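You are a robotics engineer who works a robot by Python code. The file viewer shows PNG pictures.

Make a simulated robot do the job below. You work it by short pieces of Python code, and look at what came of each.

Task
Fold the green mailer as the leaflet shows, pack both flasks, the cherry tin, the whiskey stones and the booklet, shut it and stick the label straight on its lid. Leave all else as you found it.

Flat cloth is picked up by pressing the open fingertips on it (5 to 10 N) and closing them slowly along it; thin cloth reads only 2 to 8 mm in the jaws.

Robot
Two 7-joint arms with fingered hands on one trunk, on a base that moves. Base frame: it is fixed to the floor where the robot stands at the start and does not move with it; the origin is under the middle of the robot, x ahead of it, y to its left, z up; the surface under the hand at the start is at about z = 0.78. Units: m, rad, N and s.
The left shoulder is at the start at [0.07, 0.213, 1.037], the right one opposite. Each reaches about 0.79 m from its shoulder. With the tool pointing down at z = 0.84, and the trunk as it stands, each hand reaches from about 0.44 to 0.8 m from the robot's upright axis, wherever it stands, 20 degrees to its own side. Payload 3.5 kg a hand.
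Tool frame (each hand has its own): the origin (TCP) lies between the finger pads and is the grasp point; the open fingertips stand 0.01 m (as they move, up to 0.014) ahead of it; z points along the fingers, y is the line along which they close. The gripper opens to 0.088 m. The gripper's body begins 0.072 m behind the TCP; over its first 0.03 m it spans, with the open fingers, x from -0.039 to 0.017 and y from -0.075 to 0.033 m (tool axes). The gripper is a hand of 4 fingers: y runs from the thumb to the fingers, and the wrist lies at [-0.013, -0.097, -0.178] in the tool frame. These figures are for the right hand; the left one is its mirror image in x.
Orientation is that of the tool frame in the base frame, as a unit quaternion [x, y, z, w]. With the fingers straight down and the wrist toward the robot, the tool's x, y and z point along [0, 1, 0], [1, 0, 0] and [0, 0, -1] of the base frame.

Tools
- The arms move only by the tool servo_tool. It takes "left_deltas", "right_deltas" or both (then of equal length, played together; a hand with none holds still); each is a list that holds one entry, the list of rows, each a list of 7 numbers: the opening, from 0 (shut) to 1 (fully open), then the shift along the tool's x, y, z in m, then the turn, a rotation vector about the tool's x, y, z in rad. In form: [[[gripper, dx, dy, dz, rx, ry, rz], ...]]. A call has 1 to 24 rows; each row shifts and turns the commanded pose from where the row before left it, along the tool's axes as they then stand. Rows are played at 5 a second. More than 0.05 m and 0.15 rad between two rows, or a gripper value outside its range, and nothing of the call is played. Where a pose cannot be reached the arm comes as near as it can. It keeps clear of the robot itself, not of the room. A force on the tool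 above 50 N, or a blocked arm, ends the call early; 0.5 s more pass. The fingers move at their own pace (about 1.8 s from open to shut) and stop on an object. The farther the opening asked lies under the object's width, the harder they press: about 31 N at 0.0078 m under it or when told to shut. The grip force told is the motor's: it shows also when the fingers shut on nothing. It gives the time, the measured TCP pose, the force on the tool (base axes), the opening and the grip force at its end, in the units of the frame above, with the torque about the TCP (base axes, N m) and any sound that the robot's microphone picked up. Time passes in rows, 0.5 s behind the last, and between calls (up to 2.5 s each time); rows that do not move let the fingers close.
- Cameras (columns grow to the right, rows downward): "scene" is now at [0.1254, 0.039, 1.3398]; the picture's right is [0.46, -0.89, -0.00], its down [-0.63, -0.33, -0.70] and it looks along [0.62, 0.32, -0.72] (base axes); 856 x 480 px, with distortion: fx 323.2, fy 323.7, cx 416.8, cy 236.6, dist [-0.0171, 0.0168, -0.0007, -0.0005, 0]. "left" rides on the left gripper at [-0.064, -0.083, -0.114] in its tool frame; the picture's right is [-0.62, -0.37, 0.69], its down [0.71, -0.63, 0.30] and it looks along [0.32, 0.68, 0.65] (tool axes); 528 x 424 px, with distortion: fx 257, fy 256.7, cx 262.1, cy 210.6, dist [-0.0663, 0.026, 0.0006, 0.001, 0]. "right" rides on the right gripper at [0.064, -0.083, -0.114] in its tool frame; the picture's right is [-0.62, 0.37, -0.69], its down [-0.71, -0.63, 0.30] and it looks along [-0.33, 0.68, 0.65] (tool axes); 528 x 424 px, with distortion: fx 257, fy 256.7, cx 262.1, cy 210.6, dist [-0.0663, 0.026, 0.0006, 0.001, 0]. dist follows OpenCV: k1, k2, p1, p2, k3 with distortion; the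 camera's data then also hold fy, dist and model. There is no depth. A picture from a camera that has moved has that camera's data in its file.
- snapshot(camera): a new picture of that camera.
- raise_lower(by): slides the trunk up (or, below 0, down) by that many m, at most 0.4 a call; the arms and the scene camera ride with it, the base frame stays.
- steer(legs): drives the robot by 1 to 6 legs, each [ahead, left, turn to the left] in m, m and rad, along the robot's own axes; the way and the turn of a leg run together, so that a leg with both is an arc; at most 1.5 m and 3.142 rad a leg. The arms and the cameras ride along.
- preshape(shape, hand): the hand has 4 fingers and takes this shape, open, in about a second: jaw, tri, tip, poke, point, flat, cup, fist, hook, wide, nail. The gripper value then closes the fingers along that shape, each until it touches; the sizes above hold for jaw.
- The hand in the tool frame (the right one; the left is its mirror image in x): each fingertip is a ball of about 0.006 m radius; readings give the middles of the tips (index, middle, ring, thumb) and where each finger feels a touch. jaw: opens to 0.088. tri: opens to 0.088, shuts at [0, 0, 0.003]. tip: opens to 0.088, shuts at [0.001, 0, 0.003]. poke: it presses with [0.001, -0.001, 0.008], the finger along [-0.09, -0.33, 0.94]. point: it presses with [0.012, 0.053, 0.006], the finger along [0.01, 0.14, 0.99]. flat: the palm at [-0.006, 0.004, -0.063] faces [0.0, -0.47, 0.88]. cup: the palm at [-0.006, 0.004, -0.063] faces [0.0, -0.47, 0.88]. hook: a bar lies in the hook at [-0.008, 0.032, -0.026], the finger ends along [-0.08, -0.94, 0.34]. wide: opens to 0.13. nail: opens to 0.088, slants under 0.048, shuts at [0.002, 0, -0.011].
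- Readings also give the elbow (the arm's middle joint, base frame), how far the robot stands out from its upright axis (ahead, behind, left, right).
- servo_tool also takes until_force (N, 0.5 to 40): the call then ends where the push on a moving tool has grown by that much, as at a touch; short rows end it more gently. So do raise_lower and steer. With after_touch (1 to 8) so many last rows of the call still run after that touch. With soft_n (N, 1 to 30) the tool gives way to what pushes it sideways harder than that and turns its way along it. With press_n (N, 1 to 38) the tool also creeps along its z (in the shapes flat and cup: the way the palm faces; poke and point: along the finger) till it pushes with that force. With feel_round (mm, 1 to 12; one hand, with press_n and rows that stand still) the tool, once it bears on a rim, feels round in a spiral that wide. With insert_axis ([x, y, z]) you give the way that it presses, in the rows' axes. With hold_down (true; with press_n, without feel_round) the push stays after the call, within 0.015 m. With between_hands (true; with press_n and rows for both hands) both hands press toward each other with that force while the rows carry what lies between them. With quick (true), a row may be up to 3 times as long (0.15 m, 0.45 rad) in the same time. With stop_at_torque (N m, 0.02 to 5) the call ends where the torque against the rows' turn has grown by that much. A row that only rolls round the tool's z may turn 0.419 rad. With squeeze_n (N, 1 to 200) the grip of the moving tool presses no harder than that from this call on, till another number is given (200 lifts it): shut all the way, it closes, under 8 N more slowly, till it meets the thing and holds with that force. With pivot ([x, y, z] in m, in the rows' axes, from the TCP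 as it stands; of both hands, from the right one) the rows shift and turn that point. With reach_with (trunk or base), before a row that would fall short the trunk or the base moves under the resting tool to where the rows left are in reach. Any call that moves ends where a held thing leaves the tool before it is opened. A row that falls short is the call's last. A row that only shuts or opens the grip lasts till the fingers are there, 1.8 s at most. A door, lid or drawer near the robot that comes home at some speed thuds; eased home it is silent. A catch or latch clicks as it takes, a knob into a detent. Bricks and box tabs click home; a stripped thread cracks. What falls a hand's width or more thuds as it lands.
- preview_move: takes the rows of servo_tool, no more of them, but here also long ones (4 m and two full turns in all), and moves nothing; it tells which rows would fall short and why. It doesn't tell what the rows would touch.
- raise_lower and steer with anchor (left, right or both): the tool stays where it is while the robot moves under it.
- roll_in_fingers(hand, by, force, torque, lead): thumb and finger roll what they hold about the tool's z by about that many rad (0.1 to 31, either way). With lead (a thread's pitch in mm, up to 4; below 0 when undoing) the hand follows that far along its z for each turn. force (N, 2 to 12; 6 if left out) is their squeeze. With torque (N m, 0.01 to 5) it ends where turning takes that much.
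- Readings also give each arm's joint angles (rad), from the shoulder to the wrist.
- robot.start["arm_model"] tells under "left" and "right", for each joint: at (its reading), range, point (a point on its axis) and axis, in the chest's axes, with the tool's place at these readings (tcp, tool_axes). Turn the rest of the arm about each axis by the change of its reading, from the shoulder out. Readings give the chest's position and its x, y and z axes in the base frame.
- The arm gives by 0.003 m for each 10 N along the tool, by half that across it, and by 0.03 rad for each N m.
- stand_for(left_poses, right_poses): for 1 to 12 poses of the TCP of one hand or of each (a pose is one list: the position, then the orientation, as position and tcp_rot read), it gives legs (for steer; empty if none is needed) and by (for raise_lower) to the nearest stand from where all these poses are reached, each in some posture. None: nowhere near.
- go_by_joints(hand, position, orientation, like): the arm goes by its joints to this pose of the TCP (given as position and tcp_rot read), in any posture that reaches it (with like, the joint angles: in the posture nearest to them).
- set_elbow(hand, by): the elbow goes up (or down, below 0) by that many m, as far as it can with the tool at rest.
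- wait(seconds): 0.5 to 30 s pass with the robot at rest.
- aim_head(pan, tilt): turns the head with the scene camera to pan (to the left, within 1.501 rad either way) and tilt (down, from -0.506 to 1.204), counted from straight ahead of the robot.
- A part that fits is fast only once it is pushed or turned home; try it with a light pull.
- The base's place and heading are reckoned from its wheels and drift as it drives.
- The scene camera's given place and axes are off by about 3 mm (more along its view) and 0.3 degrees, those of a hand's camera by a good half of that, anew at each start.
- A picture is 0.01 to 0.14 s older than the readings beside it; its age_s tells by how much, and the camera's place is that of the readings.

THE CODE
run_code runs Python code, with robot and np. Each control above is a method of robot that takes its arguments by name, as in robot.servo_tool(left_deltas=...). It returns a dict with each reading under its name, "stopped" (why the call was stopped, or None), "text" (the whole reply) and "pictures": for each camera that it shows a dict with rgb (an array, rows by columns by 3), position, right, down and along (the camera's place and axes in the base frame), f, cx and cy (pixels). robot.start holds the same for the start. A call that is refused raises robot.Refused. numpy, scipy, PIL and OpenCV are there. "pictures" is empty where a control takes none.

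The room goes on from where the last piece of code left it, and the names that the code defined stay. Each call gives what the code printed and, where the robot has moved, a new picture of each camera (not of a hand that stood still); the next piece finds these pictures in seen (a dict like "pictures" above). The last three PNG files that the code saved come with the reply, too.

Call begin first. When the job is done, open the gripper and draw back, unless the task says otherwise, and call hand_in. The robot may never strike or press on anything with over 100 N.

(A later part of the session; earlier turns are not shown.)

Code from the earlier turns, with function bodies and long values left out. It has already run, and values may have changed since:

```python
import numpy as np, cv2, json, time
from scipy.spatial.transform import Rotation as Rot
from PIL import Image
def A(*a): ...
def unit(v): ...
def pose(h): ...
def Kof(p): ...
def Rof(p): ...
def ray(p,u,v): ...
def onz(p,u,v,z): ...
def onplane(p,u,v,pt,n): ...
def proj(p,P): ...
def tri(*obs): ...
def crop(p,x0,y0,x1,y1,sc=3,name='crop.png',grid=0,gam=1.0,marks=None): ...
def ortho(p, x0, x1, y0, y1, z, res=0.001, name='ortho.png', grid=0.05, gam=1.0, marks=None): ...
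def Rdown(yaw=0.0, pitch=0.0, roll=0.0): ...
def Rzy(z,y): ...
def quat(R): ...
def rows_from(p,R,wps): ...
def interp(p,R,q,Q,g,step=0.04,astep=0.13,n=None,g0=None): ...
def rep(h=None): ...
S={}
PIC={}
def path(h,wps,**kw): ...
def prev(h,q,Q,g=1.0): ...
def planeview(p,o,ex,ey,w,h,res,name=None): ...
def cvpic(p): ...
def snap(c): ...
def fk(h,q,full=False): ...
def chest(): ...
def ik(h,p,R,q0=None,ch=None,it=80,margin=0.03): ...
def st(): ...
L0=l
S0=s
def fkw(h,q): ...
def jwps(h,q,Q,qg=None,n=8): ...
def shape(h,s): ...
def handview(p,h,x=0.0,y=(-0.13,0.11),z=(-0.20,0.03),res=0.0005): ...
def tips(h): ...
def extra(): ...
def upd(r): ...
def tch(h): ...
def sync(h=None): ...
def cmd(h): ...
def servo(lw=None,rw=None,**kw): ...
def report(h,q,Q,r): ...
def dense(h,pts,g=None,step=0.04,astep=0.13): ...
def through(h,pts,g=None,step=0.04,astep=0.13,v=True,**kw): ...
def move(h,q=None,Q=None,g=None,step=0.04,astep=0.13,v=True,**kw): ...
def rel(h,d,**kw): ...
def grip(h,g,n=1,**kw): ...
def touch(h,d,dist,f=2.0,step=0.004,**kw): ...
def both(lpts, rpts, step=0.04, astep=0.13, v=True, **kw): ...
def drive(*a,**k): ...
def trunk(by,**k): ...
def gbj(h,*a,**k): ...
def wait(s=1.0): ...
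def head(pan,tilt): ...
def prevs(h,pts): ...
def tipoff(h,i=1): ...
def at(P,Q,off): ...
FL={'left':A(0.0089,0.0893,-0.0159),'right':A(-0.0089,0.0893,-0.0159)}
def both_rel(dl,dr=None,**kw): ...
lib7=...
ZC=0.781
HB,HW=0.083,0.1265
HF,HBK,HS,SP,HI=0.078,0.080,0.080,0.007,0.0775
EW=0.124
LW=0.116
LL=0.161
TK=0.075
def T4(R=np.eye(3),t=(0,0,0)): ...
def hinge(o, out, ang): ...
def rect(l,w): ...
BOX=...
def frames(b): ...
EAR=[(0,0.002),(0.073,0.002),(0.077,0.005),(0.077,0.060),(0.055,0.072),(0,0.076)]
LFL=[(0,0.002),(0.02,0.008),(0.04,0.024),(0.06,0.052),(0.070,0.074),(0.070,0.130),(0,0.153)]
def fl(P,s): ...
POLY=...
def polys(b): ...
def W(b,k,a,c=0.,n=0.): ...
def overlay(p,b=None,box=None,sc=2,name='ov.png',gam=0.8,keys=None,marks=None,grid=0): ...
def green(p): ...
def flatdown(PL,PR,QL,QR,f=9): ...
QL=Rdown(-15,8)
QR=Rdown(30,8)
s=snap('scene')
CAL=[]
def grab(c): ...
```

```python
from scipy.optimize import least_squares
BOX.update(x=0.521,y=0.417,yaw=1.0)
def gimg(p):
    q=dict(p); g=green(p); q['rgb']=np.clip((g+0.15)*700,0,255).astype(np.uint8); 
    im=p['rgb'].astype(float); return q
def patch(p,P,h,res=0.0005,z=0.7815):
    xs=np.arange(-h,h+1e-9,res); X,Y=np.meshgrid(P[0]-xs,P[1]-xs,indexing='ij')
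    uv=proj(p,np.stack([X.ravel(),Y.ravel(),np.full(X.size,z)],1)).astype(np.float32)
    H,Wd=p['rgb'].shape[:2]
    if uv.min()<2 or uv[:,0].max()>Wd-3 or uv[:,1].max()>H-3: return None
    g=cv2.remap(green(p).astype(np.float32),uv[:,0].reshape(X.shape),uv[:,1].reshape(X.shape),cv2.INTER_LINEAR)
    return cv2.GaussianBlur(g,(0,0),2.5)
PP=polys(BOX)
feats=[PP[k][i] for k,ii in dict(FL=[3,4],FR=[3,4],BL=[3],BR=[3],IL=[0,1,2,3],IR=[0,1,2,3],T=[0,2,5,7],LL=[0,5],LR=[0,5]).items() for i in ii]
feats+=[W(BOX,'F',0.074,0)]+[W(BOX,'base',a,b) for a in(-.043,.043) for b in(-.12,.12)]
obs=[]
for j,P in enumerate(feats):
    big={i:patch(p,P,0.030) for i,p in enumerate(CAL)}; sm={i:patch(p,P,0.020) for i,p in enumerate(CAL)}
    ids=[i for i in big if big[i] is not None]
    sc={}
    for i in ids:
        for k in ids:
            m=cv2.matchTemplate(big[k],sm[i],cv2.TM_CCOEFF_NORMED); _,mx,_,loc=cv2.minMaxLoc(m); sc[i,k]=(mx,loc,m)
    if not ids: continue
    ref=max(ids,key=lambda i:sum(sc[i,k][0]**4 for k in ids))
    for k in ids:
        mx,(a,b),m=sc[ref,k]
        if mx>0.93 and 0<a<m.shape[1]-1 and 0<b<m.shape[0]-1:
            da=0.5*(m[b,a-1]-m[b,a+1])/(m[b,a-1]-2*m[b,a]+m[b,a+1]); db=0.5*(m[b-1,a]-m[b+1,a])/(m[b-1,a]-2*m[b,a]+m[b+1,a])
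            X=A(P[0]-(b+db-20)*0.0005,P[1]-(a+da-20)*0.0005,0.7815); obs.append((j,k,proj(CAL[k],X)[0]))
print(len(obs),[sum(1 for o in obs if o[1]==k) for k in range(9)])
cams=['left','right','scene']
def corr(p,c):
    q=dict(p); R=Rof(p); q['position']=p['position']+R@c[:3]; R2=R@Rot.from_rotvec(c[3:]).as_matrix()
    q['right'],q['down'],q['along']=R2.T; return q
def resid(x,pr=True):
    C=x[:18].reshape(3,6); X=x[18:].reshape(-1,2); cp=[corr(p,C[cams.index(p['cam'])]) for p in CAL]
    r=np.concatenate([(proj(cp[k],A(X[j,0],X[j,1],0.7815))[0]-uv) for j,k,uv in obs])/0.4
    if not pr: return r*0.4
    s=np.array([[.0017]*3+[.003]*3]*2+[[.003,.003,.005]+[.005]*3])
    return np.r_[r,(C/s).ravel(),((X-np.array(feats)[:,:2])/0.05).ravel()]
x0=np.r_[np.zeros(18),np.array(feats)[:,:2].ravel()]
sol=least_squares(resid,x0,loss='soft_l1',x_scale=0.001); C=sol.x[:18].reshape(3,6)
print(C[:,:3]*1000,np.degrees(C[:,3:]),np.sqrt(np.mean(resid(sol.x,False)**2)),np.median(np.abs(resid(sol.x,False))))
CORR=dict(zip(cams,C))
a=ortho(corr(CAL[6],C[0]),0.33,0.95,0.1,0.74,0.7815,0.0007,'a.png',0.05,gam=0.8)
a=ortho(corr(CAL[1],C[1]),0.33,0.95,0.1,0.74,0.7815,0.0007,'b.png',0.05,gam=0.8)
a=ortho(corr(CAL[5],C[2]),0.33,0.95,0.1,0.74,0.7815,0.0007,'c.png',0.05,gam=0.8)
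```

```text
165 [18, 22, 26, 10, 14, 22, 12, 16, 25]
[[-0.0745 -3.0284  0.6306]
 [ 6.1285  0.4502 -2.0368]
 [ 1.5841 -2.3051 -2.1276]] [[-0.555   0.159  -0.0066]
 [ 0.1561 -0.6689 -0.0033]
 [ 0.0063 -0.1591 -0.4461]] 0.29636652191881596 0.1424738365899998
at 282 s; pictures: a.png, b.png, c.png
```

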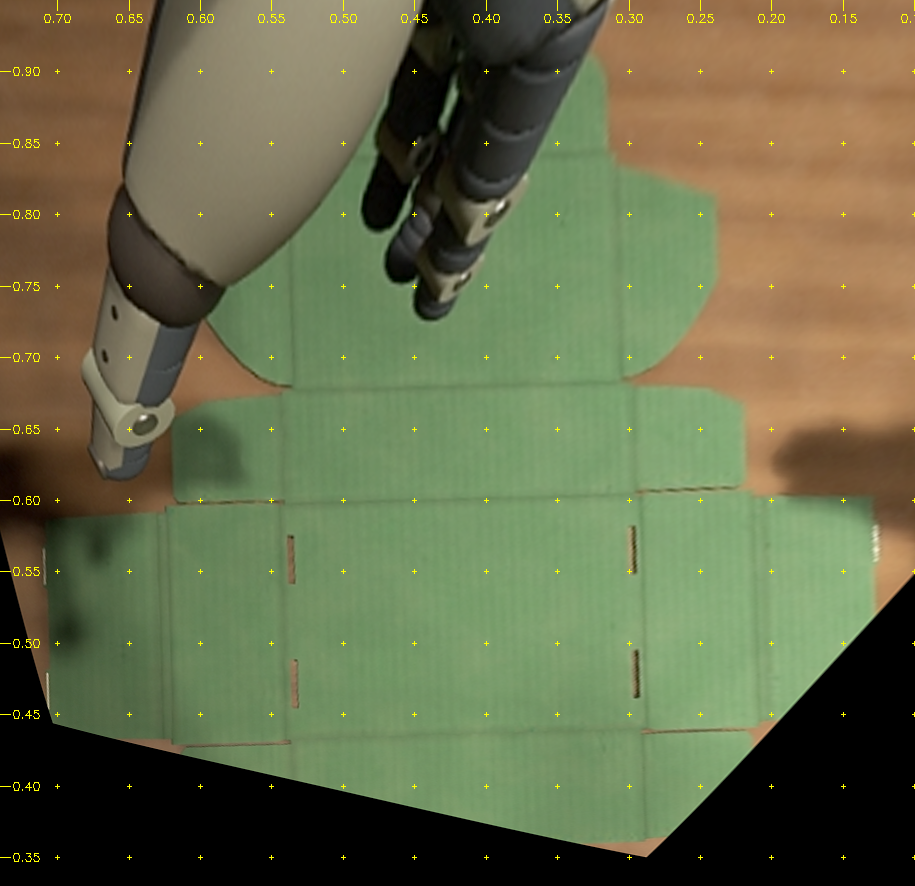

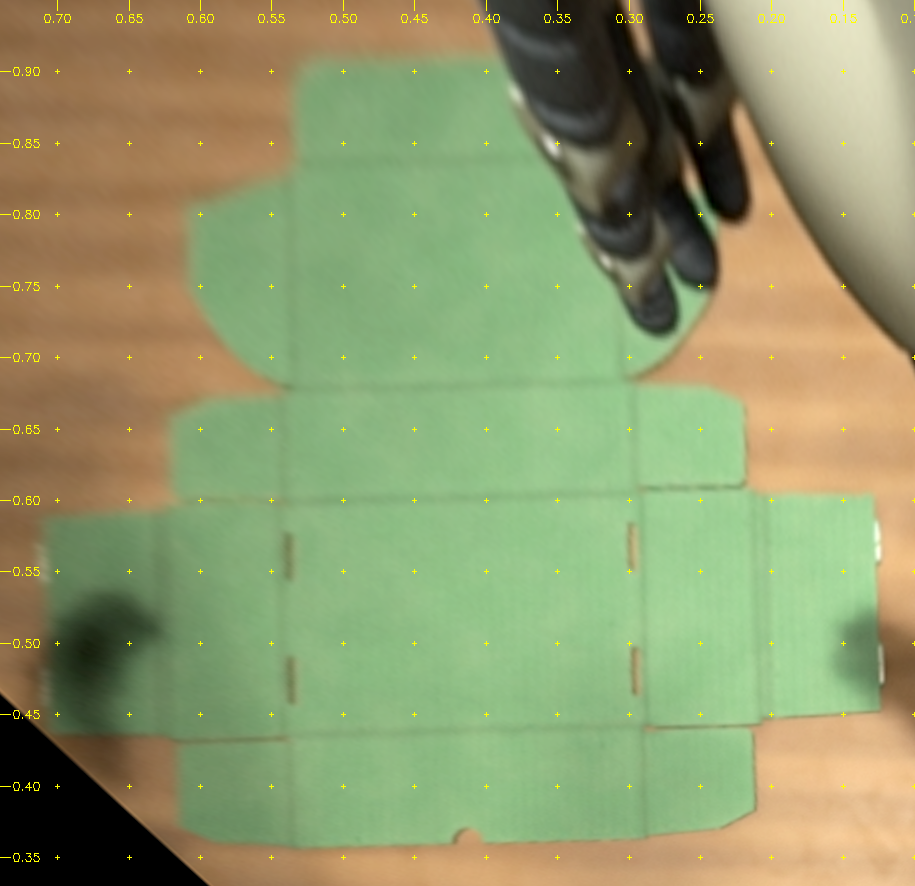

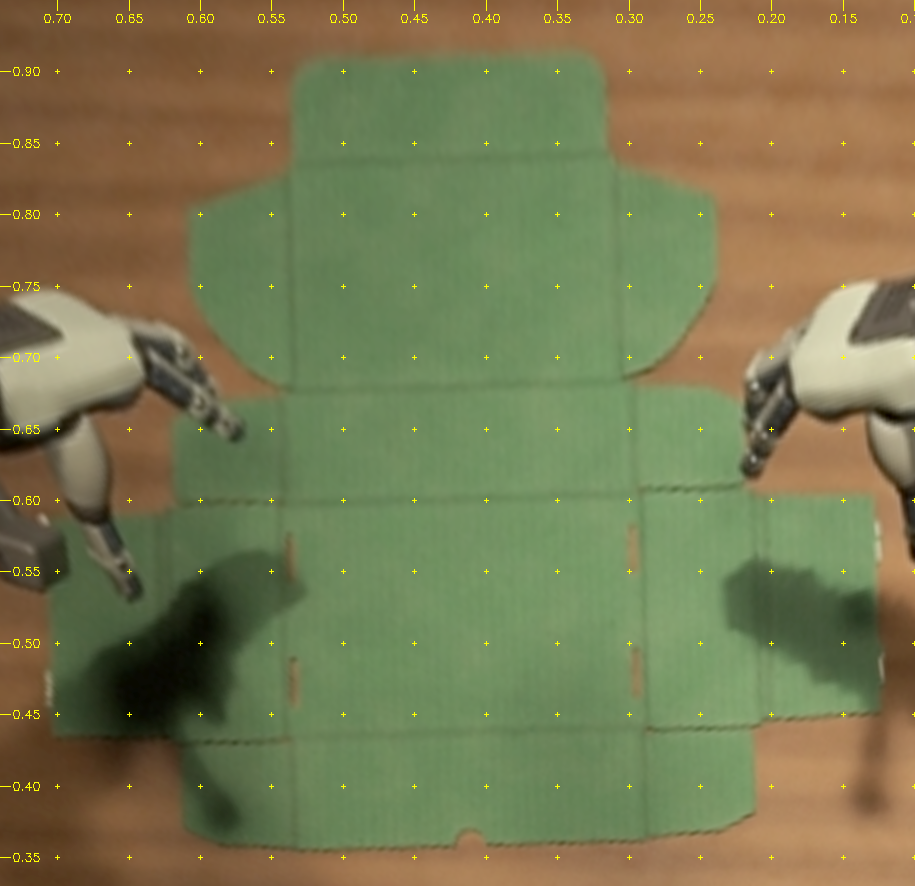

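```python
ims=[]
for i,h in ((6,'left'),(7,'right')):
    p=CAL[i]; T=tips(h); pc=corr(p,CORR[h]); row=[]
    for k in (0,3):
        u,v=proj(p,T[k])[0]; x0,y0=int(u)-25,int(v)-25
        c=crop(p,x0,y0,x0+50,y0+50,7,None,gam=0.5); d=np.linalg.norm(T[k]-p['position'])
        for q,col in((p,(255,0,0)),(pc,(0,255,255))):
            a,b=proj(q,T[k])[0]; cv2.circle(c,(int((a-x0+.5)*7),int((b-y0+.5)*7)),int(0.006/d*257*7),col,1)
        row.append(c)
    p=CAL[8]; pc=corr(p,CORR['scene'])
    for k in (0,3):
        u,v=proj(p,T[k])[0]; x0,y0=int(u)-17,int(v)-17
        c=crop(p,x0,y0,x0+35,y0+35,10,None,gam=0.5); d=np.linalg.norm(T[k]-p['position'])
        for q,col in((p,(255,0,0)),(pc,(0,255,255))):
            a,b=proj(q,T[k])[0]; cv2.circle(c,(int((a-x0+.5)*10),int((b-y0+.5)*10)),int(0.006/d*323*10),col,1)
        row.append(c)
    ims.append(np.hstack(row))
Image.fromarray(np.vstack(ims)).save('a.png')
```

```text
at 282 s; pictures: a.png
```

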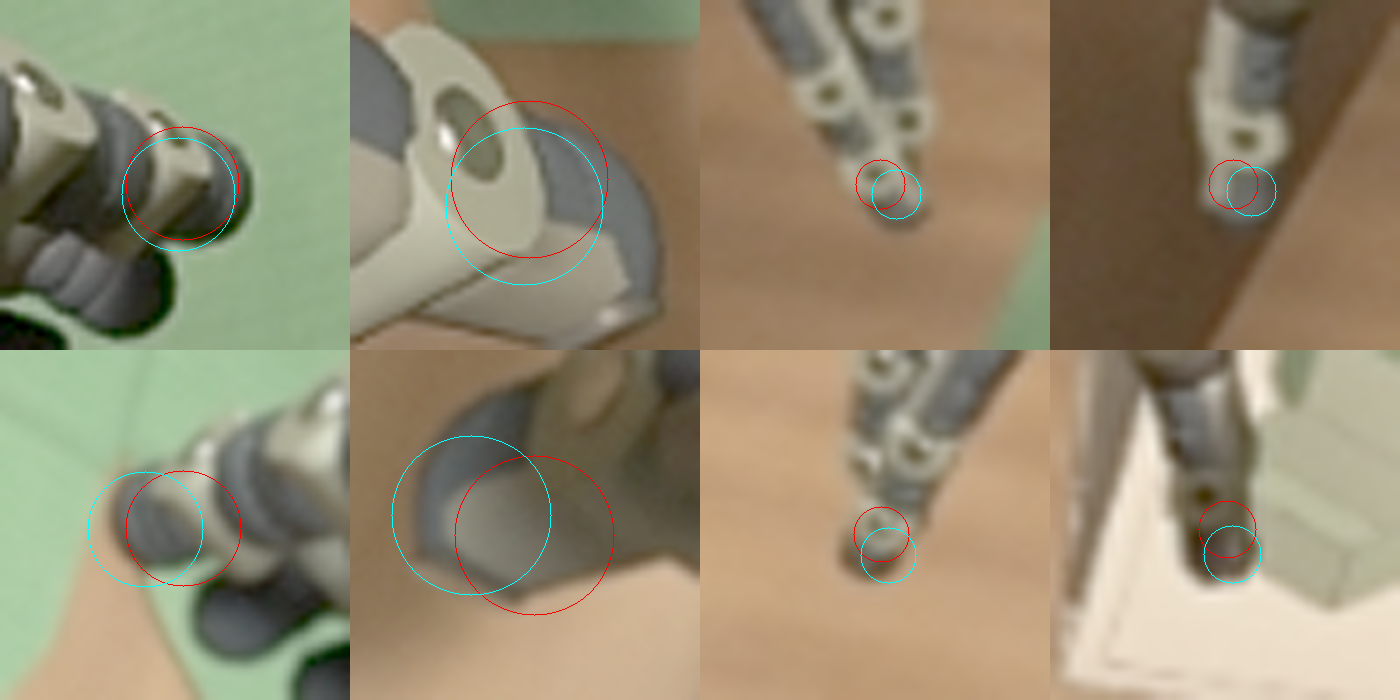

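```python
r0=resid(sol.x,False).reshape(-1,2); obs=[o for o,e in zip(obs,r0) if np.hypot(*e)<0.8]
def resid2(x):
    C=x[:18].reshape(3,6); X=x[18:].reshape(-1,2)
    s=np.array([[.0010]*3+[.003]*3]*2+[[.0025,.0025,.004]+[.005]*3])
    return np.r_[resid(x,False)/0.9,(C/s).ravel(),((X-np.array(feats)[:,:2])/0.05).ravel()]
sol2=least_squares(resid2,x0,x_scale=0.001); C=sol2.x[:18].reshape(3,6)
print(C[:,:3]*1000,np.degrees(C[:,3:]),np.sqrt(np.mean(resid(sol2.x,False)**2)))
CORR=dict(zip(cams,C))
lib8=r'''
def _fix(c):
    if 'cam' not in PIC[c]:
        PIC[c]=corr(PIC[c],CORR[c]); PIC[c]['cam']=c
def snap(c):
    upd(robot.snapshot(camera=c)); _fix(c); return PIC[c]
def outline_pts(b,keys=None):
    PP=polys(b); out=[]
    for k,P in PP.items():
        if keys and k not in keys: continue
        for i in range(len(P)):
            if k=='base' or i==len(P)-1: continue
            a,c=P[i],P[(i+1)%len(P)]; n=max(1,int(np.linalg.norm(np.subtract(POLY[k][i],POLY[k][(i+1)%len(P)]))/0.008))
            for t in (np.arange(n)+0.5)/n: out.append((a+(c-a)*t,a+(c-a)*(t+0.01),P.mean(0)))
    return np.array(out)
from scipy.ndimage import map_coordinates
def fitbox(pics,b,names,keys=None,rng=(8,4,2.5),thr=0.02,v=True):
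    # fit model edges to green / not-green edges
    b=dict(b); sc=np.array([0.001 if n in('x','y','dz') else 1. for n in names]); Gs=[cv2.GaussianBlur(green(p).astype(np.float32),(0,0),0.7) for p in pics]
    for R_ in rng:
        O=outline_pts(b,keys); M=[]
        for ip,(p,g) in enumerate(zip(pics,Gs)):
            u0,u1,uc=proj(p,O[:,0]),proj(p,O[:,1]),proj(p,O[:,2]); t=u1-u0; t/=np.linalg.norm(t,axis=1)[:,None]+1e-9; n=np.stack([-t[:,1],t[:,0]],1); n*=np.sign(((u0-uc)*n).sum(1))[:,None]
            ss=np.arange(-R_-2,R_+2.01,0.25); uv=u0[:,None]+ss[None,:,None]*n[:,None]; H,Wd=g.shape
            ok=(uv.min((1,2))>1)&(uv[...,0].max(1)<Wd-2)&(uv[...,1].max(1)<H-2)
            pr=map_coordinates(g,[uv[...,1],uv[...,0]],order=1)
            for i in np.where(ok)[0]:
                d=pr[i,:-16]-pr[i,16:]; j=np.argmax(d)
                if pr[i,j]>thr and pr[i,j+16]<-0.04:
                    mid=(pr[i,j]+pr[i,j+16])/2; k=j+np.argmax(pr[i,j:j+17]<mid); f=(pr[i,k-1]-mid)/(pr[i,k-1]-pr[i,k]); M.append((ip,i,u0[i]+n[i]*(ss[k-1]+0.25*f),n[i]))
        ip=np.array([m[0] for m in M]); ii=np.array([m[1] for m in M]); U=np.array([m[2] for m in M]); N=np.array([m[3] for m in M]); x0=np.array([b[n] for n in names],float)
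        def f(x):
            bb=dict(b); bb.update(zip(names,x0+x*sc)); P=outline_pts(bb,keys)[:,0]; uv=np.array([proj(p,P) for p in pics])[ip,ii]
            return np.r_[((uv-U)*N).sum(1),x*0.02]
        s=least_squares(f,np.zeros(len(names)),loss='cauchy',f_scale=0.7,diff_step=None,x_scale=1.0,max_nfev=25); b.update(zip(names,map(float,x0+s.x*sc)))
    if v: print('fit',{n:round(b[n],4) for n in names},'n',len(M),'med px %.2f'%np.median(np.abs(s.fun[:len(M)])))
    return b
'''
open('lib8.py','w').write(lib8); exec(lib8)
CC=[corr(p,CORR[p['cam']]) for p in CAL]
BOX.update(x=0.519,y=0.415,yaw=1.4)
for p in CC: fitbox([p],BOX,['x','y','yaw'])
BOX=fitbox(CC,BOX,['x','y','yaw'])
overlay(CC[6],BOX,(200,0,528,424),3,'a.png'); overlay(CC[7],BOX,(20,0,360,290),3,'b.png')
```

```text
Traceback (most recent call last):
  File "code45", line 7, in <module>
    sol2=least_squares(resid2,x0,x_scale=0.001); C=sol2.x[:18].reshape(3,6)
  File "code45", line 4, in resid2
    C=x[:18].reshape(3,6); X=x[18:].reshape(-1,2)
ValueError: cannot reshape array of size 1 into shape (3,6)
at 282 s; pictures: none, as the robot has not moved
```

```python
x0=np.r_[np.zeros(18),np.array(feats)[:,:2].ravel()]
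sol2=least_squares(resid2,x0,x_scale=0.001); C=sol2.x[:18].reshape(3,6)
print(C[:,:3]*1000,np.degrees(C[:,3:]),np.sqrt(np.mean(resid(sol2.x,False)**2)))
CORR=dict(zip(cams,C))
lib8=r'''
def _fix(c):
    if 'cam' not in PIC[c]:
        PIC[c]=corr(PIC[c],CORR[c]); PIC[c]['cam']=c
def snap(c):
    upd(robot.snapshot(camera=c)); _fix(c); return PIC[c]
def outline_pts(b,keys=None):
    PP=polys(b); out=[]
    for k,P in PP.items():
        if keys and k not in keys: continue
        for i in range(len(P)):
            if k=='base' or i==len(P)-1: continue
            a,c=P[i],P[(i+1)%len(P)]; n=max(1,int(np.linalg.norm(np.subtract(POLY[k][i],POLY[k][(i+1)%len(P)]))/0.008))
            t=((np.arange(n)+0.5)/n)[:,None]; out.append(np.stack([a+(c-a)*t,a+(c-a)*(t+0.01),np.tile(P.mean(0),(n,1))],1))
    return np.vstack(out)
from scipy.ndimage import map_coordinates
def fitbox(pics,b,names,keys=None,rng=(8,4,2.5),thr=0.02,v=True):
    # fit model edges to green / not-green edges
    b=dict(b); sc=np.array([0.001 if n in('x','y','dz') else 1. for n in names]); Gs=[cv2.GaussianBlur(green(p).astype(np.float32),(0,0),0.7) for p in pics]
    for R_ in rng:
        O=outline_pts(b,keys); M=[]
        for ip,(p,g) in enumerate(zip(pics,Gs)):
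            u0,u1,uc=proj(p,O[:,0]),proj(p,O[:,1]),proj(p,O[:,2]); t=u1-u0; t/=np.linalg.norm(t,axis=1)[:,None]+1e-9; n=np.stack([-t[:,1],t[:,0]],1); n*=np.sign(((u0-uc)*n).sum(1))[:,None]
            ss=np.arange(-R_-2,R_+2.01,0.25); uv=u0[:,None]+ss[None,:,None]*n[:,None]; H,Wd=g.shape
            ok=(uv.min((1,2))>1)&(uv[...,0].max(1)<Wd-2)&(uv[...,1].max(1)<H-2)
            pr=map_coordinates(g,[uv[...,1],uv[...,0]],order=1)
            for i in np.where(ok)[0]:
                d=pr[i,:-16]-pr[i,16:]; j=np.argmax(d)
                if pr[i,j]>thr and pr[i,j+16]<-0.04:
                    mid=(pr[i,j]+pr[i,j+16])/2; k=j+np.argmax(pr[i,j:j+17]<mid); f=(pr[i,k-1]-mid)/(pr[i,k-1]-pr[i,k]); M.append((ip,i,u0[i]+n[i]*(ss[k-1]+0.25*f),n[i]))
        ip=np.array([m[0] for m in M]); ii=np.array([m[1] for m in M]); U=np.array([m[2] for m in M]); N=np.array([m[3] for m in M]); x0=np.array([b[n] for n in names],float)
        def f(x):
            bb=dict(b); bb.update(zip(names,x0+x*sc)); P=outline_pts(bb,keys)[:,0]; uv=np.array([proj(p,P) for p in pics])[ip,ii]
            return np.r_[((uv-U)*N).sum(1),x*0.02]
        s=least_squares(f,np.zeros(len(names)),loss='cauchy',f_scale=0.7,max_nfev=25); b.update(zip(names,map(float,x0+s.x*sc)))
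    if v: print('fit',{n:round(b[n],4) for n in names},'n',len(M),'med px %.2f'%np.median(np.abs(s.fun[:len(M)])))
    return b
'''
open('lib8.py','w').write(lib8); exec(lib8)
CC=[corr(p,CORR[p['cam']]) for p in CAL]
BOX.update(x=0.519,y=0.415,yaw=1.4)
for p in CC: fitbox([p],BOX,['x','y','yaw'])
BOX=fitbox(CC,BOX,['x','y','yaw'])
overlay(CC[6],BOX,(200,0,528,424),3,'a.png'); overlay(CC[7],BOX,(20,0,360,290),3,'b.png')
```

```text
[[ 0.3509 -0.5762  0.7088]
 [ 1.5795 -0.308  -1.1617]
 [ 0.3097 -0.5848 -1.5578]] [[-0.2124  0.0875  0.0688]
 [ 0.1072 -0.221   0.0729]
 [ 0.1045 -0.098  -0.2898]] 0.3302669787018561
fit {'x': 0.5192, 'y': 0.4155, 'yaw': 1.3962} n 203 med px 0.30
fit {'x': 0.5214, 'y': 0.4173, 'yaw': 1.3711} n 243 med px 0.33
fit {'x': 0.5198, 'y': 0.4164, 'yaw': 1.4562} n 268 med px 0.29
fit {'x': 0.5186, 'y': 0.4172, 'yaw': 1.3936} n 122 med px 0.28
fit {'x': 0.5185, 'y': 0.4172, 'yaw': 1.536} n 183 med px 0.26
fit {'x': 0.5192, 'y': 0.4166, 'yaw': 1.4761} n 249 med px 0.27
fit {'x': 0.5183, 'y': 0.4159, 'yaw': 1.4469} n 140 med px 0.28
fit {'x': 0.5191, 'y': 0.4167, 'yaw': 1.4823} n 179 med px 0.54
fit {'x': 0.5196, 'y': 0.4165, 'yaw': 1.4682} n 268 med px 0.33
fit {'x': 0.5191, 'y': 0.4166, 'yaw': 1.4078} n 1858 med px 0.41
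at 282 s; pictures: a.png, b.png
```

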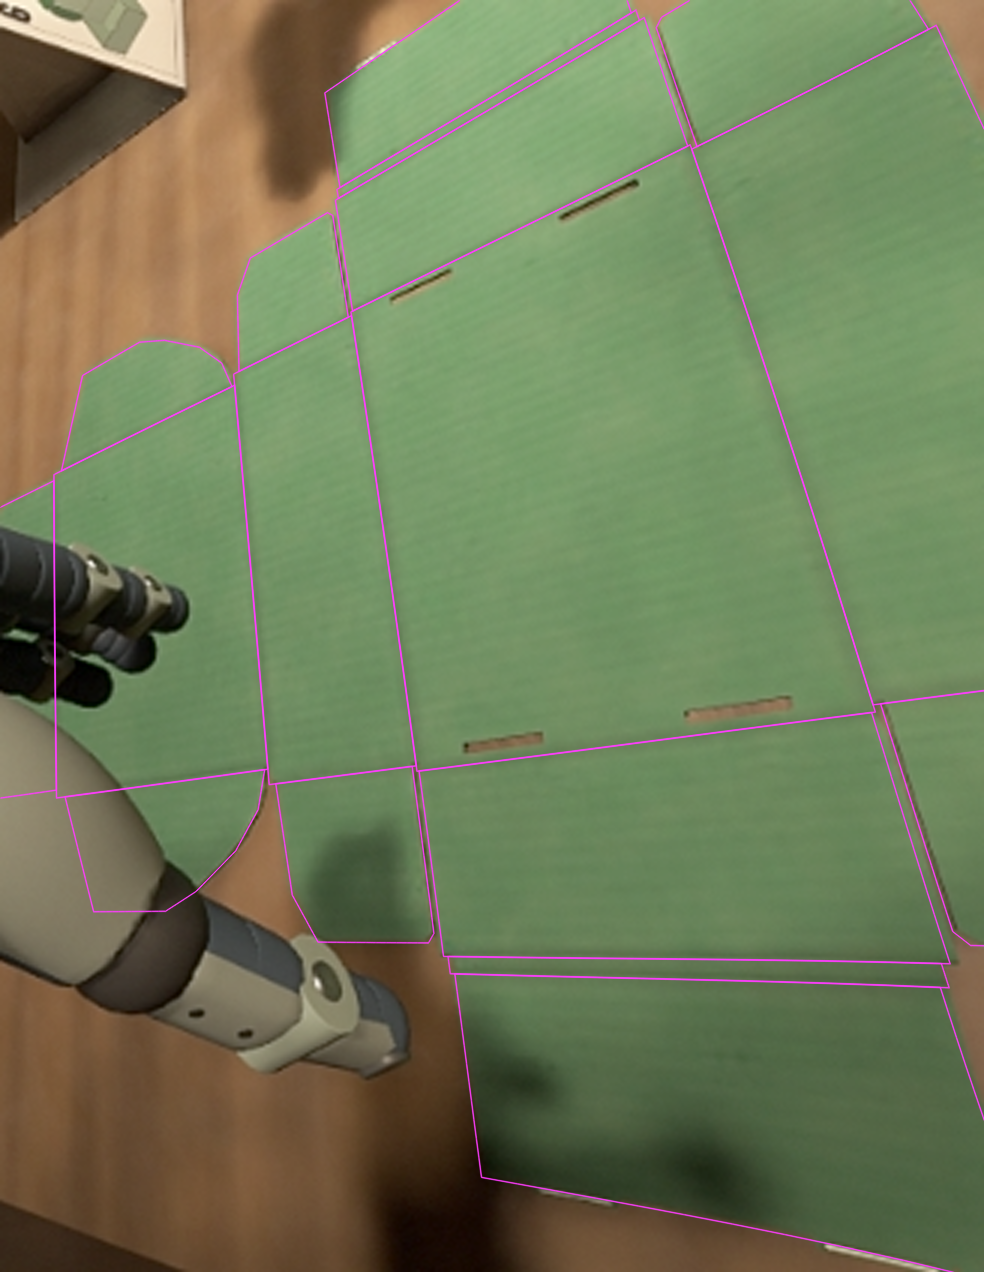

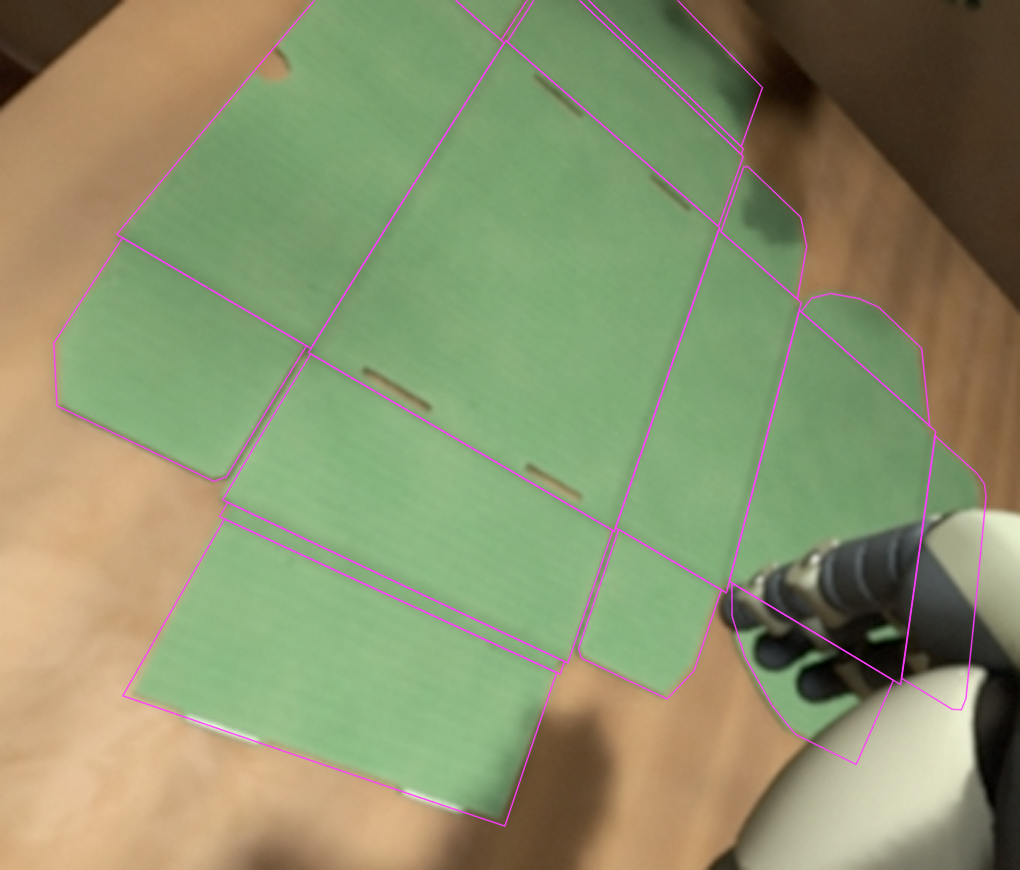

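```python
head(0.2,0.95)
def Bp(bx,by,z=0.782,b=None):
    b=BOX if b is None else b; c,s=np.cos(np.radians(b['yaw'])),np.sin(np.radians(b['yaw']))
    return A(b['x']+c*bx-s*by,b['y']+s*bx+c*by,z)
QL=Rdown(-80,0)
move('left',Bp(0.035,0.065,0.84),QL,g=0.4)
move('left',Bp(0.035,0.065,0.80),QL,step=0.02)
touch('left',[0,0,-1],0.02,2.0,step=0.002)
rel('left',[0,0,-0.0025]); print(S['stands out'])
shape('right','nail')
QR=Rdown(1.4,0)
move('right',Bp(-0.15,-0.06,0.86),QR,g=0.5); grip('right',0.5); print(S['right_fingertips'])
th=tipoff('right',3)
move('right',at(Bp(-0.161-0.016,-0.06,0.80),QR,th),QR,step=0.02)
touch('right',[0,0,-1],0.02,1.5,step=0.002); print(S['right_touch'],S['right_fingertips'])
```

```text
left at [0.5558 0.4829 0.8382] err [ 3.3  0.5 -1.8] 0.1 deg F [ 0.5 -0.4  0.3] w 0.036  
left at [0.554  0.4827 0.7987] err [ 1.5  0.3 -1.3] 0.1 deg F [-1.1  0.2  0.4] w 0.0357  
   >> stopped in row 6 (left hand) : the force on the tool changed by as much as was asked; the commanded pose now lies on the row's line, as far along as the tool got
left at [0.5549 0.4821 0.7941] err [ 2.4 -0.3 14.1] 0.0 deg F [ 0.4 -0.1  0.5] w 0.0359  STOP: stopped in row 6 (left hand): the force on the tool changed by as much
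left at [0.5553 0.482  0.7939] err [ 0.4 -0.1  2.3] 0.2 deg F [-0.9  0.9  4.6] w 0.0359 T {'I': [0.5504, 0.4566, 0.7831], 'T': [0.5473, 0.5076, 0.7838]} 
[0.651, 0.265, 0.44, 0.333]
right at [0.3698 0.3531 0.86  ] err [-0.8  0.2  0. ] 0.3 deg F [ 0.6 -0.2  0. ] w 0.0435  
[[-0.0004, 0.0275, -0.009], [-0.0082, -0.003, -0.0388], [-0.0211, -0.0055, -0.046], [0.0001, -0.029, -0.0109]]
right at [0.3722 0.3542 0.788 ] err [-0.4  1.3 -1.1] 0.3 deg F [-0.4 -0.4  0.1] w 0.0435  
   >> stopped in row 8 (right hand) : the force on the tool changed by as much as was asked; the commanded pose now lies on the row's line, as far along as the tool got
right at [0.3742 0.3541 0.781 ] err [ 1.6  1.2 11.9] 0.3 deg F [-0.1 -0.1 -1. ] w 0.0436  STOP: stopped in row 8 (right hand): the force on the tool changed by as muc
None [[-0.0004, 0.0275, -0.009], [-0.0082, -0.003, -0.0388], [-0.0211, -0.0055, -0.046], [0.0001, -0.029, -0.0109]]
at 299 s; pictures: scene, right, left
```

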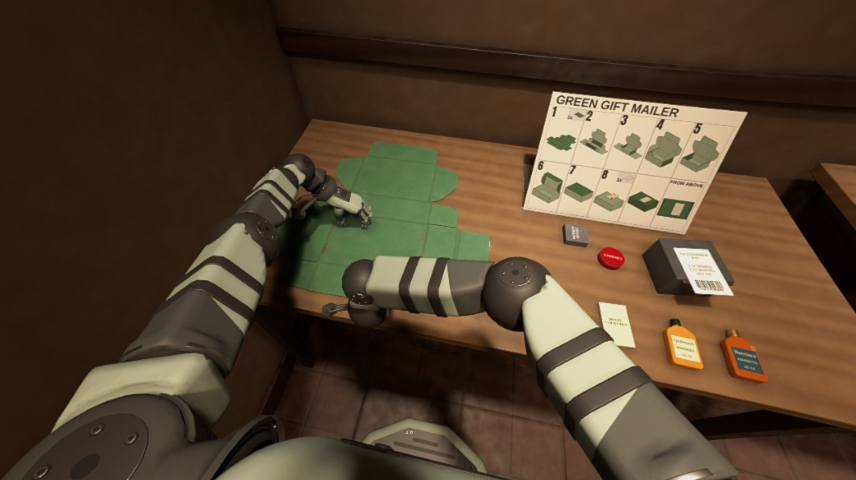

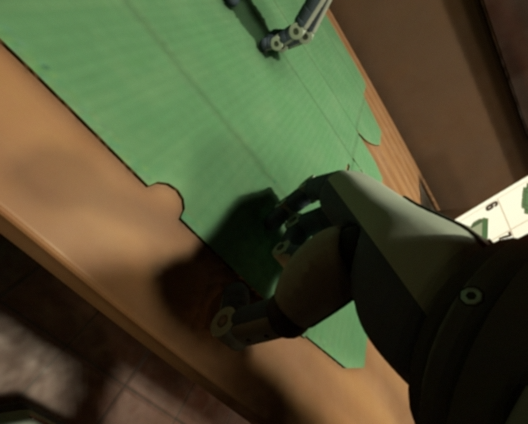

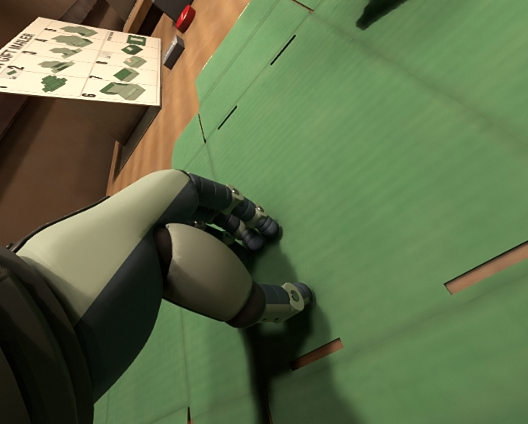

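```python
rel('left',[0,0,-0.002])
rel('right',[0,0,0.01]); sync('right')
QR=Rdown(1.4,8)
move('right',at(Bp(-0.161-0.016,-0.06,0.795),QR,th),QR,step=0.02)
touch('right',[0,0,-1],0.015,1.5,step=0.002)
rel('right',[0,0,-0.001]); print(S['right_touch'],S['right_fingertips'],tips('right')[3])
for i in range(4):
    rel('right',[0.004,0,0],step=0.002); print(S['right_touch'],tips('right')[3])
r=snap('right'); crop(r,130,170,370,400,5,'a.png',gam=0.45)
```

```text
left at [0.5561 0.4829 0.793 ] err [1.2 0.8 3.4] 0.2 deg F [ 0.9 -0.9  5.7] w 0.0358 T {'I': [0.553, 0.4573, 0.7834], 'M': [0.5657, 0.4631, 0.7827]} 
right at [0.3743 0.3535 0.7893] err [ 0.1 -0.6 -1.7] 0.1 deg F [ 0.2 -0.8 -0.7] w 0.0432  
right at [0.3724 0.3535 0.7881] err [-1.5  0.6 -0.1] 0.1 deg F [-0.8 -0.2 -0.4] w 0.0432  
   >> stopped in row 7 (right hand) : the force on the tool changed by as much as was asked; the commanded pose now lies on the row's line, as far along as the tool got
right at [0.3726 0.3544 0.7797] err [-1.3  1.5  6.5] 0.1 deg F [-0.1 -0.4  0.5] w 0.0432  STOP: stopped in row 7 (right hand): the force on the tool changed by as muc
right at [0.3726 0.3545 0.7795] err [0.  0.1 0.8] 0.0 deg F [-0.  -0.2  2.3] w 0.0432 T {'T': [0.3469, 0.3523, 0.78]} 
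[None, None, None, [-0.0016, -0.0254, -0.004]] [[-0.0004, 0.0275, -0.009], [-0.0082, -0.003, -0.0388], [-0.0211, -0.0055, -0.046], [-0.0005, -0.0283, -0.0106]] [0.3431 0.3533 0.7861]
right at [0.3765 0.3537 0.7793] err [-0.1 -0.7  0.6] 0.2 deg F [-0.9 -0.5  2.5] w 0.0432 T {'T': [0.3511, 0.3509, 0.7805]} 
[None, None, None, [-0.0022, -0.0251, -0.0046]] [0.3464 0.3525 0.7857]
right at [0.3816 0.3536 0.7801] err [ 1.  -0.8  1.4] 0.1 deg F [-0.8  0.3  2.7] w 0.0441 T {'T': [0.3559, 0.3501, 0.7804]} 
[None, None, None, [-0.0029, -0.0255, -0.0038]] [0.3515 0.3524 0.7864]
right at [0.3839 0.3541 0.7791] err [-0.7 -0.3  0.4] 0.3 deg F [-1.7 -0.7  3.1] w 0.0434 T {'T': [0.358, 0.3511, 0.7807]} 
[None, None, None, [-0.0024, -0.0255, -0.0051]] [0.3543 0.3549 0.7862]
right at [0.3878 0.3543 0.7804] err [-0.8 -0.1  1.7] 0.3 deg F [-3.  -0.1  6. ] w 0.0444 T {'T': [0.3626, 0.3521, 0.782]} 
[None, None, None, [-0.0017, -0.0248, -0.005]] [0.3574 0.3537 0.7869]
at 308 s; pictures: scene, right, a.png
```

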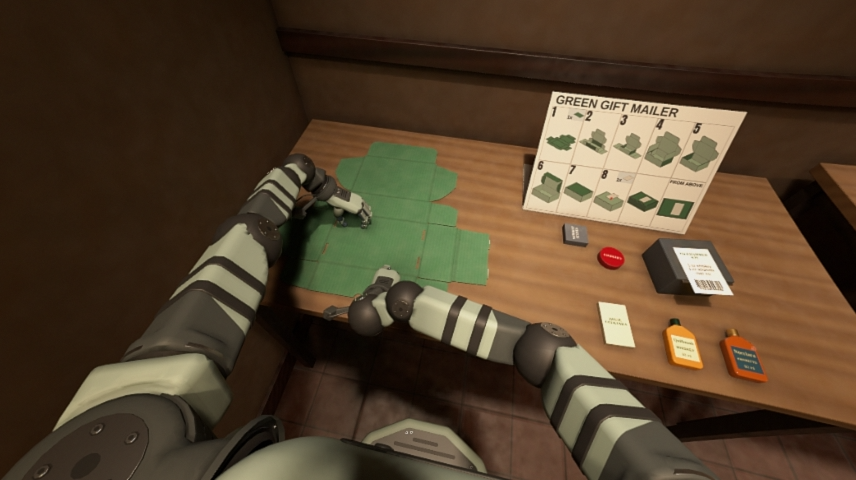

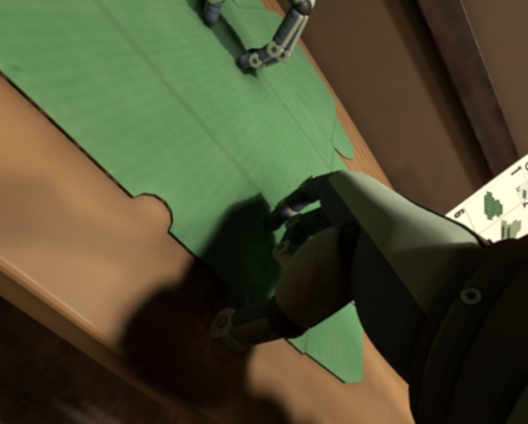

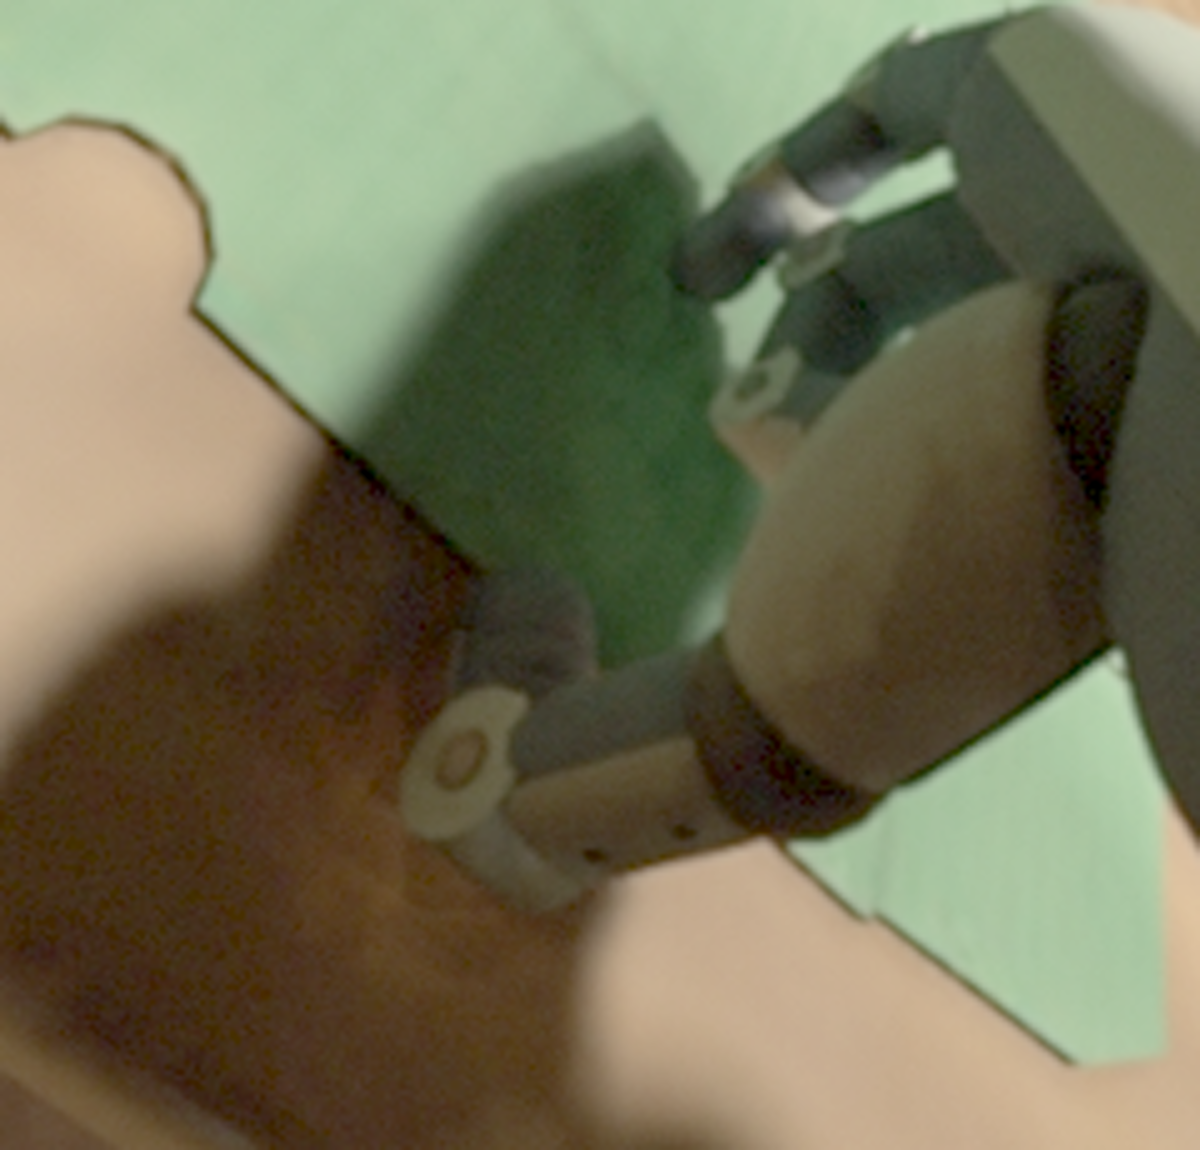

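```python
both_rel([0,0,0.06],step=0.02); sync()
shape('left','poke'); shape('right','poke'); wait(0.5); print(S['left_fingertips'][0],S['right_fingertips'][0])
PK={'left':A(-0.0022,0.0004,0.0031),'right':A(0.0022,0.0004,0.0031)}
QL=Rdown(-20,15); QR=Rdown(20,15)
pl=Bp(0.095,0.213,0.83); pr=Bp(0.095,-0.213,0.83)
both([(at(pl,QL,PK['left']),QL)],[(at(pr,QR,PK['right']),QR)]); print(S['stands out'])
BOX=fitbox([snap('scene'),snap('left'),snap('right')],BOX,['x','y','yaw'])
pl=Bp(0.095,0.213,0.795); pr=Bp(0.095,-0.213,0.795)
both([(at(pl,QL,PK['left']),QL)],[(at(pr,QR,PK['right']),QR)],step=0.015)
for h in('left','right'):
    touch(h,[0,0,-1],0.015,1.5,step=0.002); print(tips(h)[0])
```

```text
left at [0.5553 0.4827 0.8524] err [0.4 0.6 2.8] 0.1 deg F [ 0.2  0.3 -0.9] w 0.0364  
right at [0.3894 0.3534 0.8389] err [ 0.8 -1.   0.2] 0.2 deg F [-0.4 -0.  -0.9] w 0.0433  
[-0.0006, -0.0004, 0.0016] [0.002, 0.0013, 0.0027]
left at [0.6094 0.6374 0.8339] err [0.9 3.1 1. ] 0.2 deg F [ 0.1 -0.4  0.4] w 0.0  
right at [0.6185 0.2045 0.8311] err [-0.5  1.  -1.8] 0.4 deg F [-0.  -0.2  0.5] w 0.0  
[0.701, 0.265, 0.555, 0.323]
fit {'x': 0.523, 'y': 0.4167, 'yaw': 1.9687} n 469 med px 0.46
left at [0.6116 0.6359 0.7992] err [1.3 0.6 1.3] 0.2 deg F [-0.6 -0.3  0.8] w 0.0  
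right at [0.6249 0.2057 0.7957] err [ 0.   1.1 -2.2] 0.4 deg F [-0.7 -0.1 -0.2] w 0.0  
   >> stopped in row 8 (left hand) : the force on the tool changed by as much as was asked; the commanded pose now lies on the row's line, as far along as the tool got
left at [0.6131 0.6361 0.7885] err [2.8 0.8 5.6] 0.2 deg F [ 0.3 -0.4  1.1] w 0.0 T {'I': [0.6158, 0.6303, 0.7809]} STOP: stopped in row 8 (left hand): the force on the tool changed by as much
[0.6129 0.6355 0.7868]
   >> stopped in row 7 (right hand) : the force on the tool changed by as much as was asked; the commanded pose now lies on the row's line, as far along as the tool got
right at [0.6241 0.2045 0.7884] err [-0.8 -0.1  5.5] 0.4 deg F [ 0.3 -0.2  0.3] w 0.0 T {'I': [0.6254, 0.2088, 0.7803]} STOP: stopped in row 7 (right hand): the force on the tool changed by as muc
[0.6226 0.2061 0.7862]
at 322 s; pictures: scene, right, left
```

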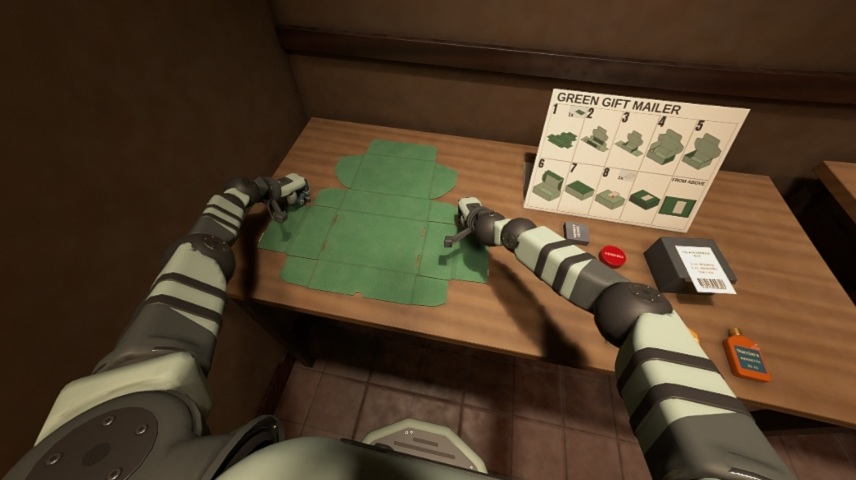

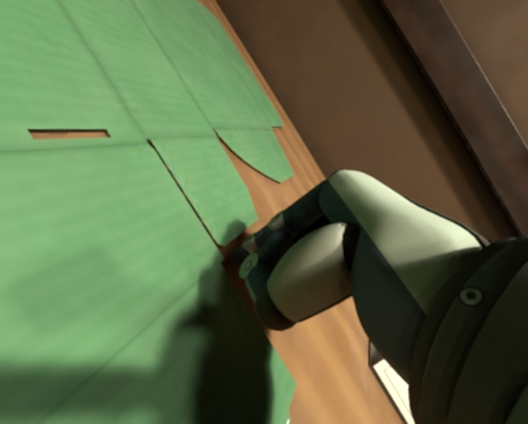

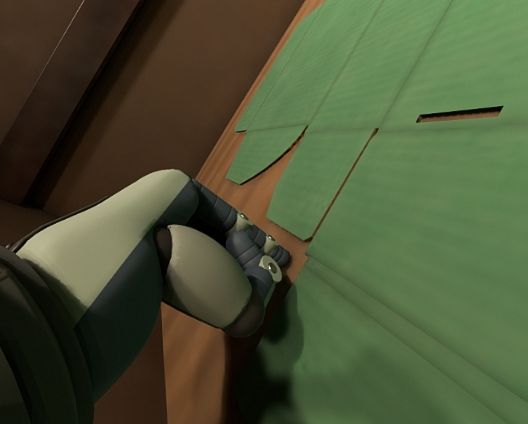

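```python
both_rel([-0.04,-0.04,0],step=0.005,press_n=2)
b=dict(BOX); b['x']-=0.033; b['y']-=0.033
BOX=fitbox([snap('scene')],b,['x','y','yaw'],rng=(12,6,3))
```

```text
left at [0.572  0.5941 0.7869] err [-1.1 -2.  -1.6] 0.0 deg F [1.1 0.2 2.2] w 0.0 T {'I': [0.571, 0.5902, 0.781]} 
right at [0.585  0.1646 0.7884] err [0.9 0.1 0. ] 0.0 deg F [-0.2 -0.3  0.9] w 0.0 T {'I': [0.5867, 0.1698, 0.781]} 
fit {'x': 0.4912, 'y': 0.3856, 'yaw': 2.3779} n 231 med px 0.31
at 325 s; pictures: scene, right, left
```

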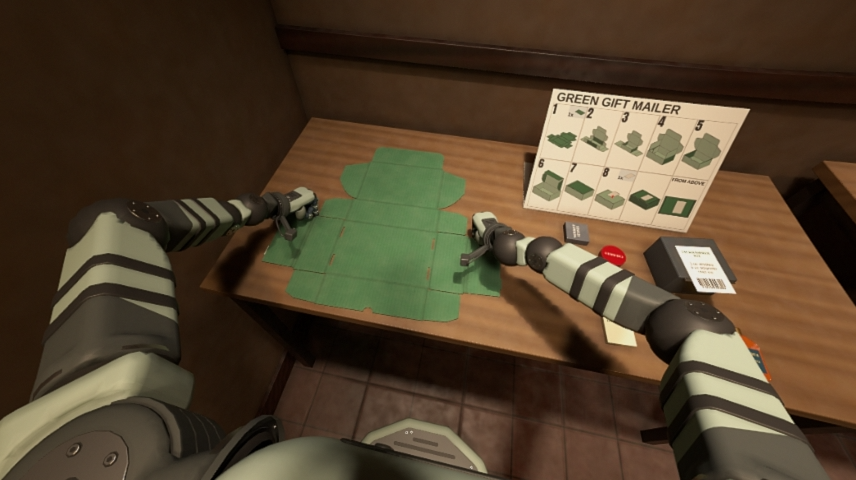

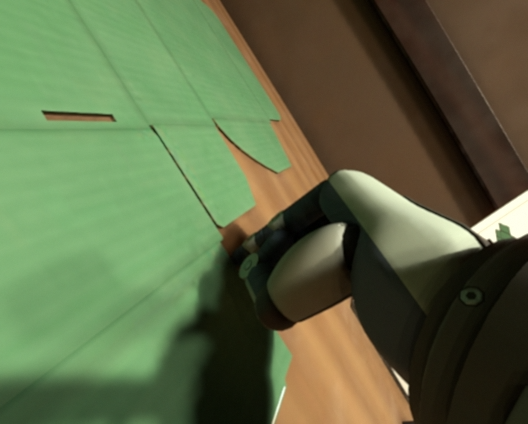

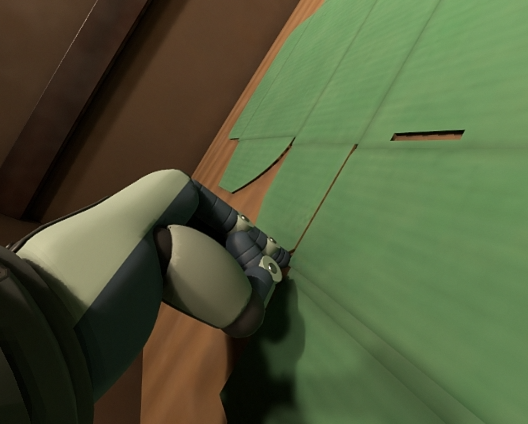

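```python
both_rel([-0.085,-0.115,0],[-0.103,-0.115,0],step=0.007,press_n=2)
b=dict(BOX); b.update(x=0.397,y=0.27,yaw=0)
s=snap('scene'); BOX=fitbox([s],b,['x','y','yaw'],rng=(12,6,3))
ortho(s,0.2,0.85,-0.15,0.8,0.781,0.0008,'a.png',0.05)
```

```text
left at [0.4853 0.4781 0.7878] err [-1.7 -1.   0.9] 0.1 deg F [0.2 1.5 2.3] w 0.0 T {'I': [0.4884, 0.473, 0.7804]} 
right at [0.4829 0.048  0.7882] err [ 0.9 -1.6 -0.2] 0.1 deg F [ 0.2 -0.7  1.9] w 0.0 T {'I': [0.4862, 0.0533, 0.7809]} 
fit {'x': 0.3972, 'y': 0.2713, 'yaw': 0.3572} n 238 med px 0.44
at 330 s; pictures: scene, right, left, a.png
```

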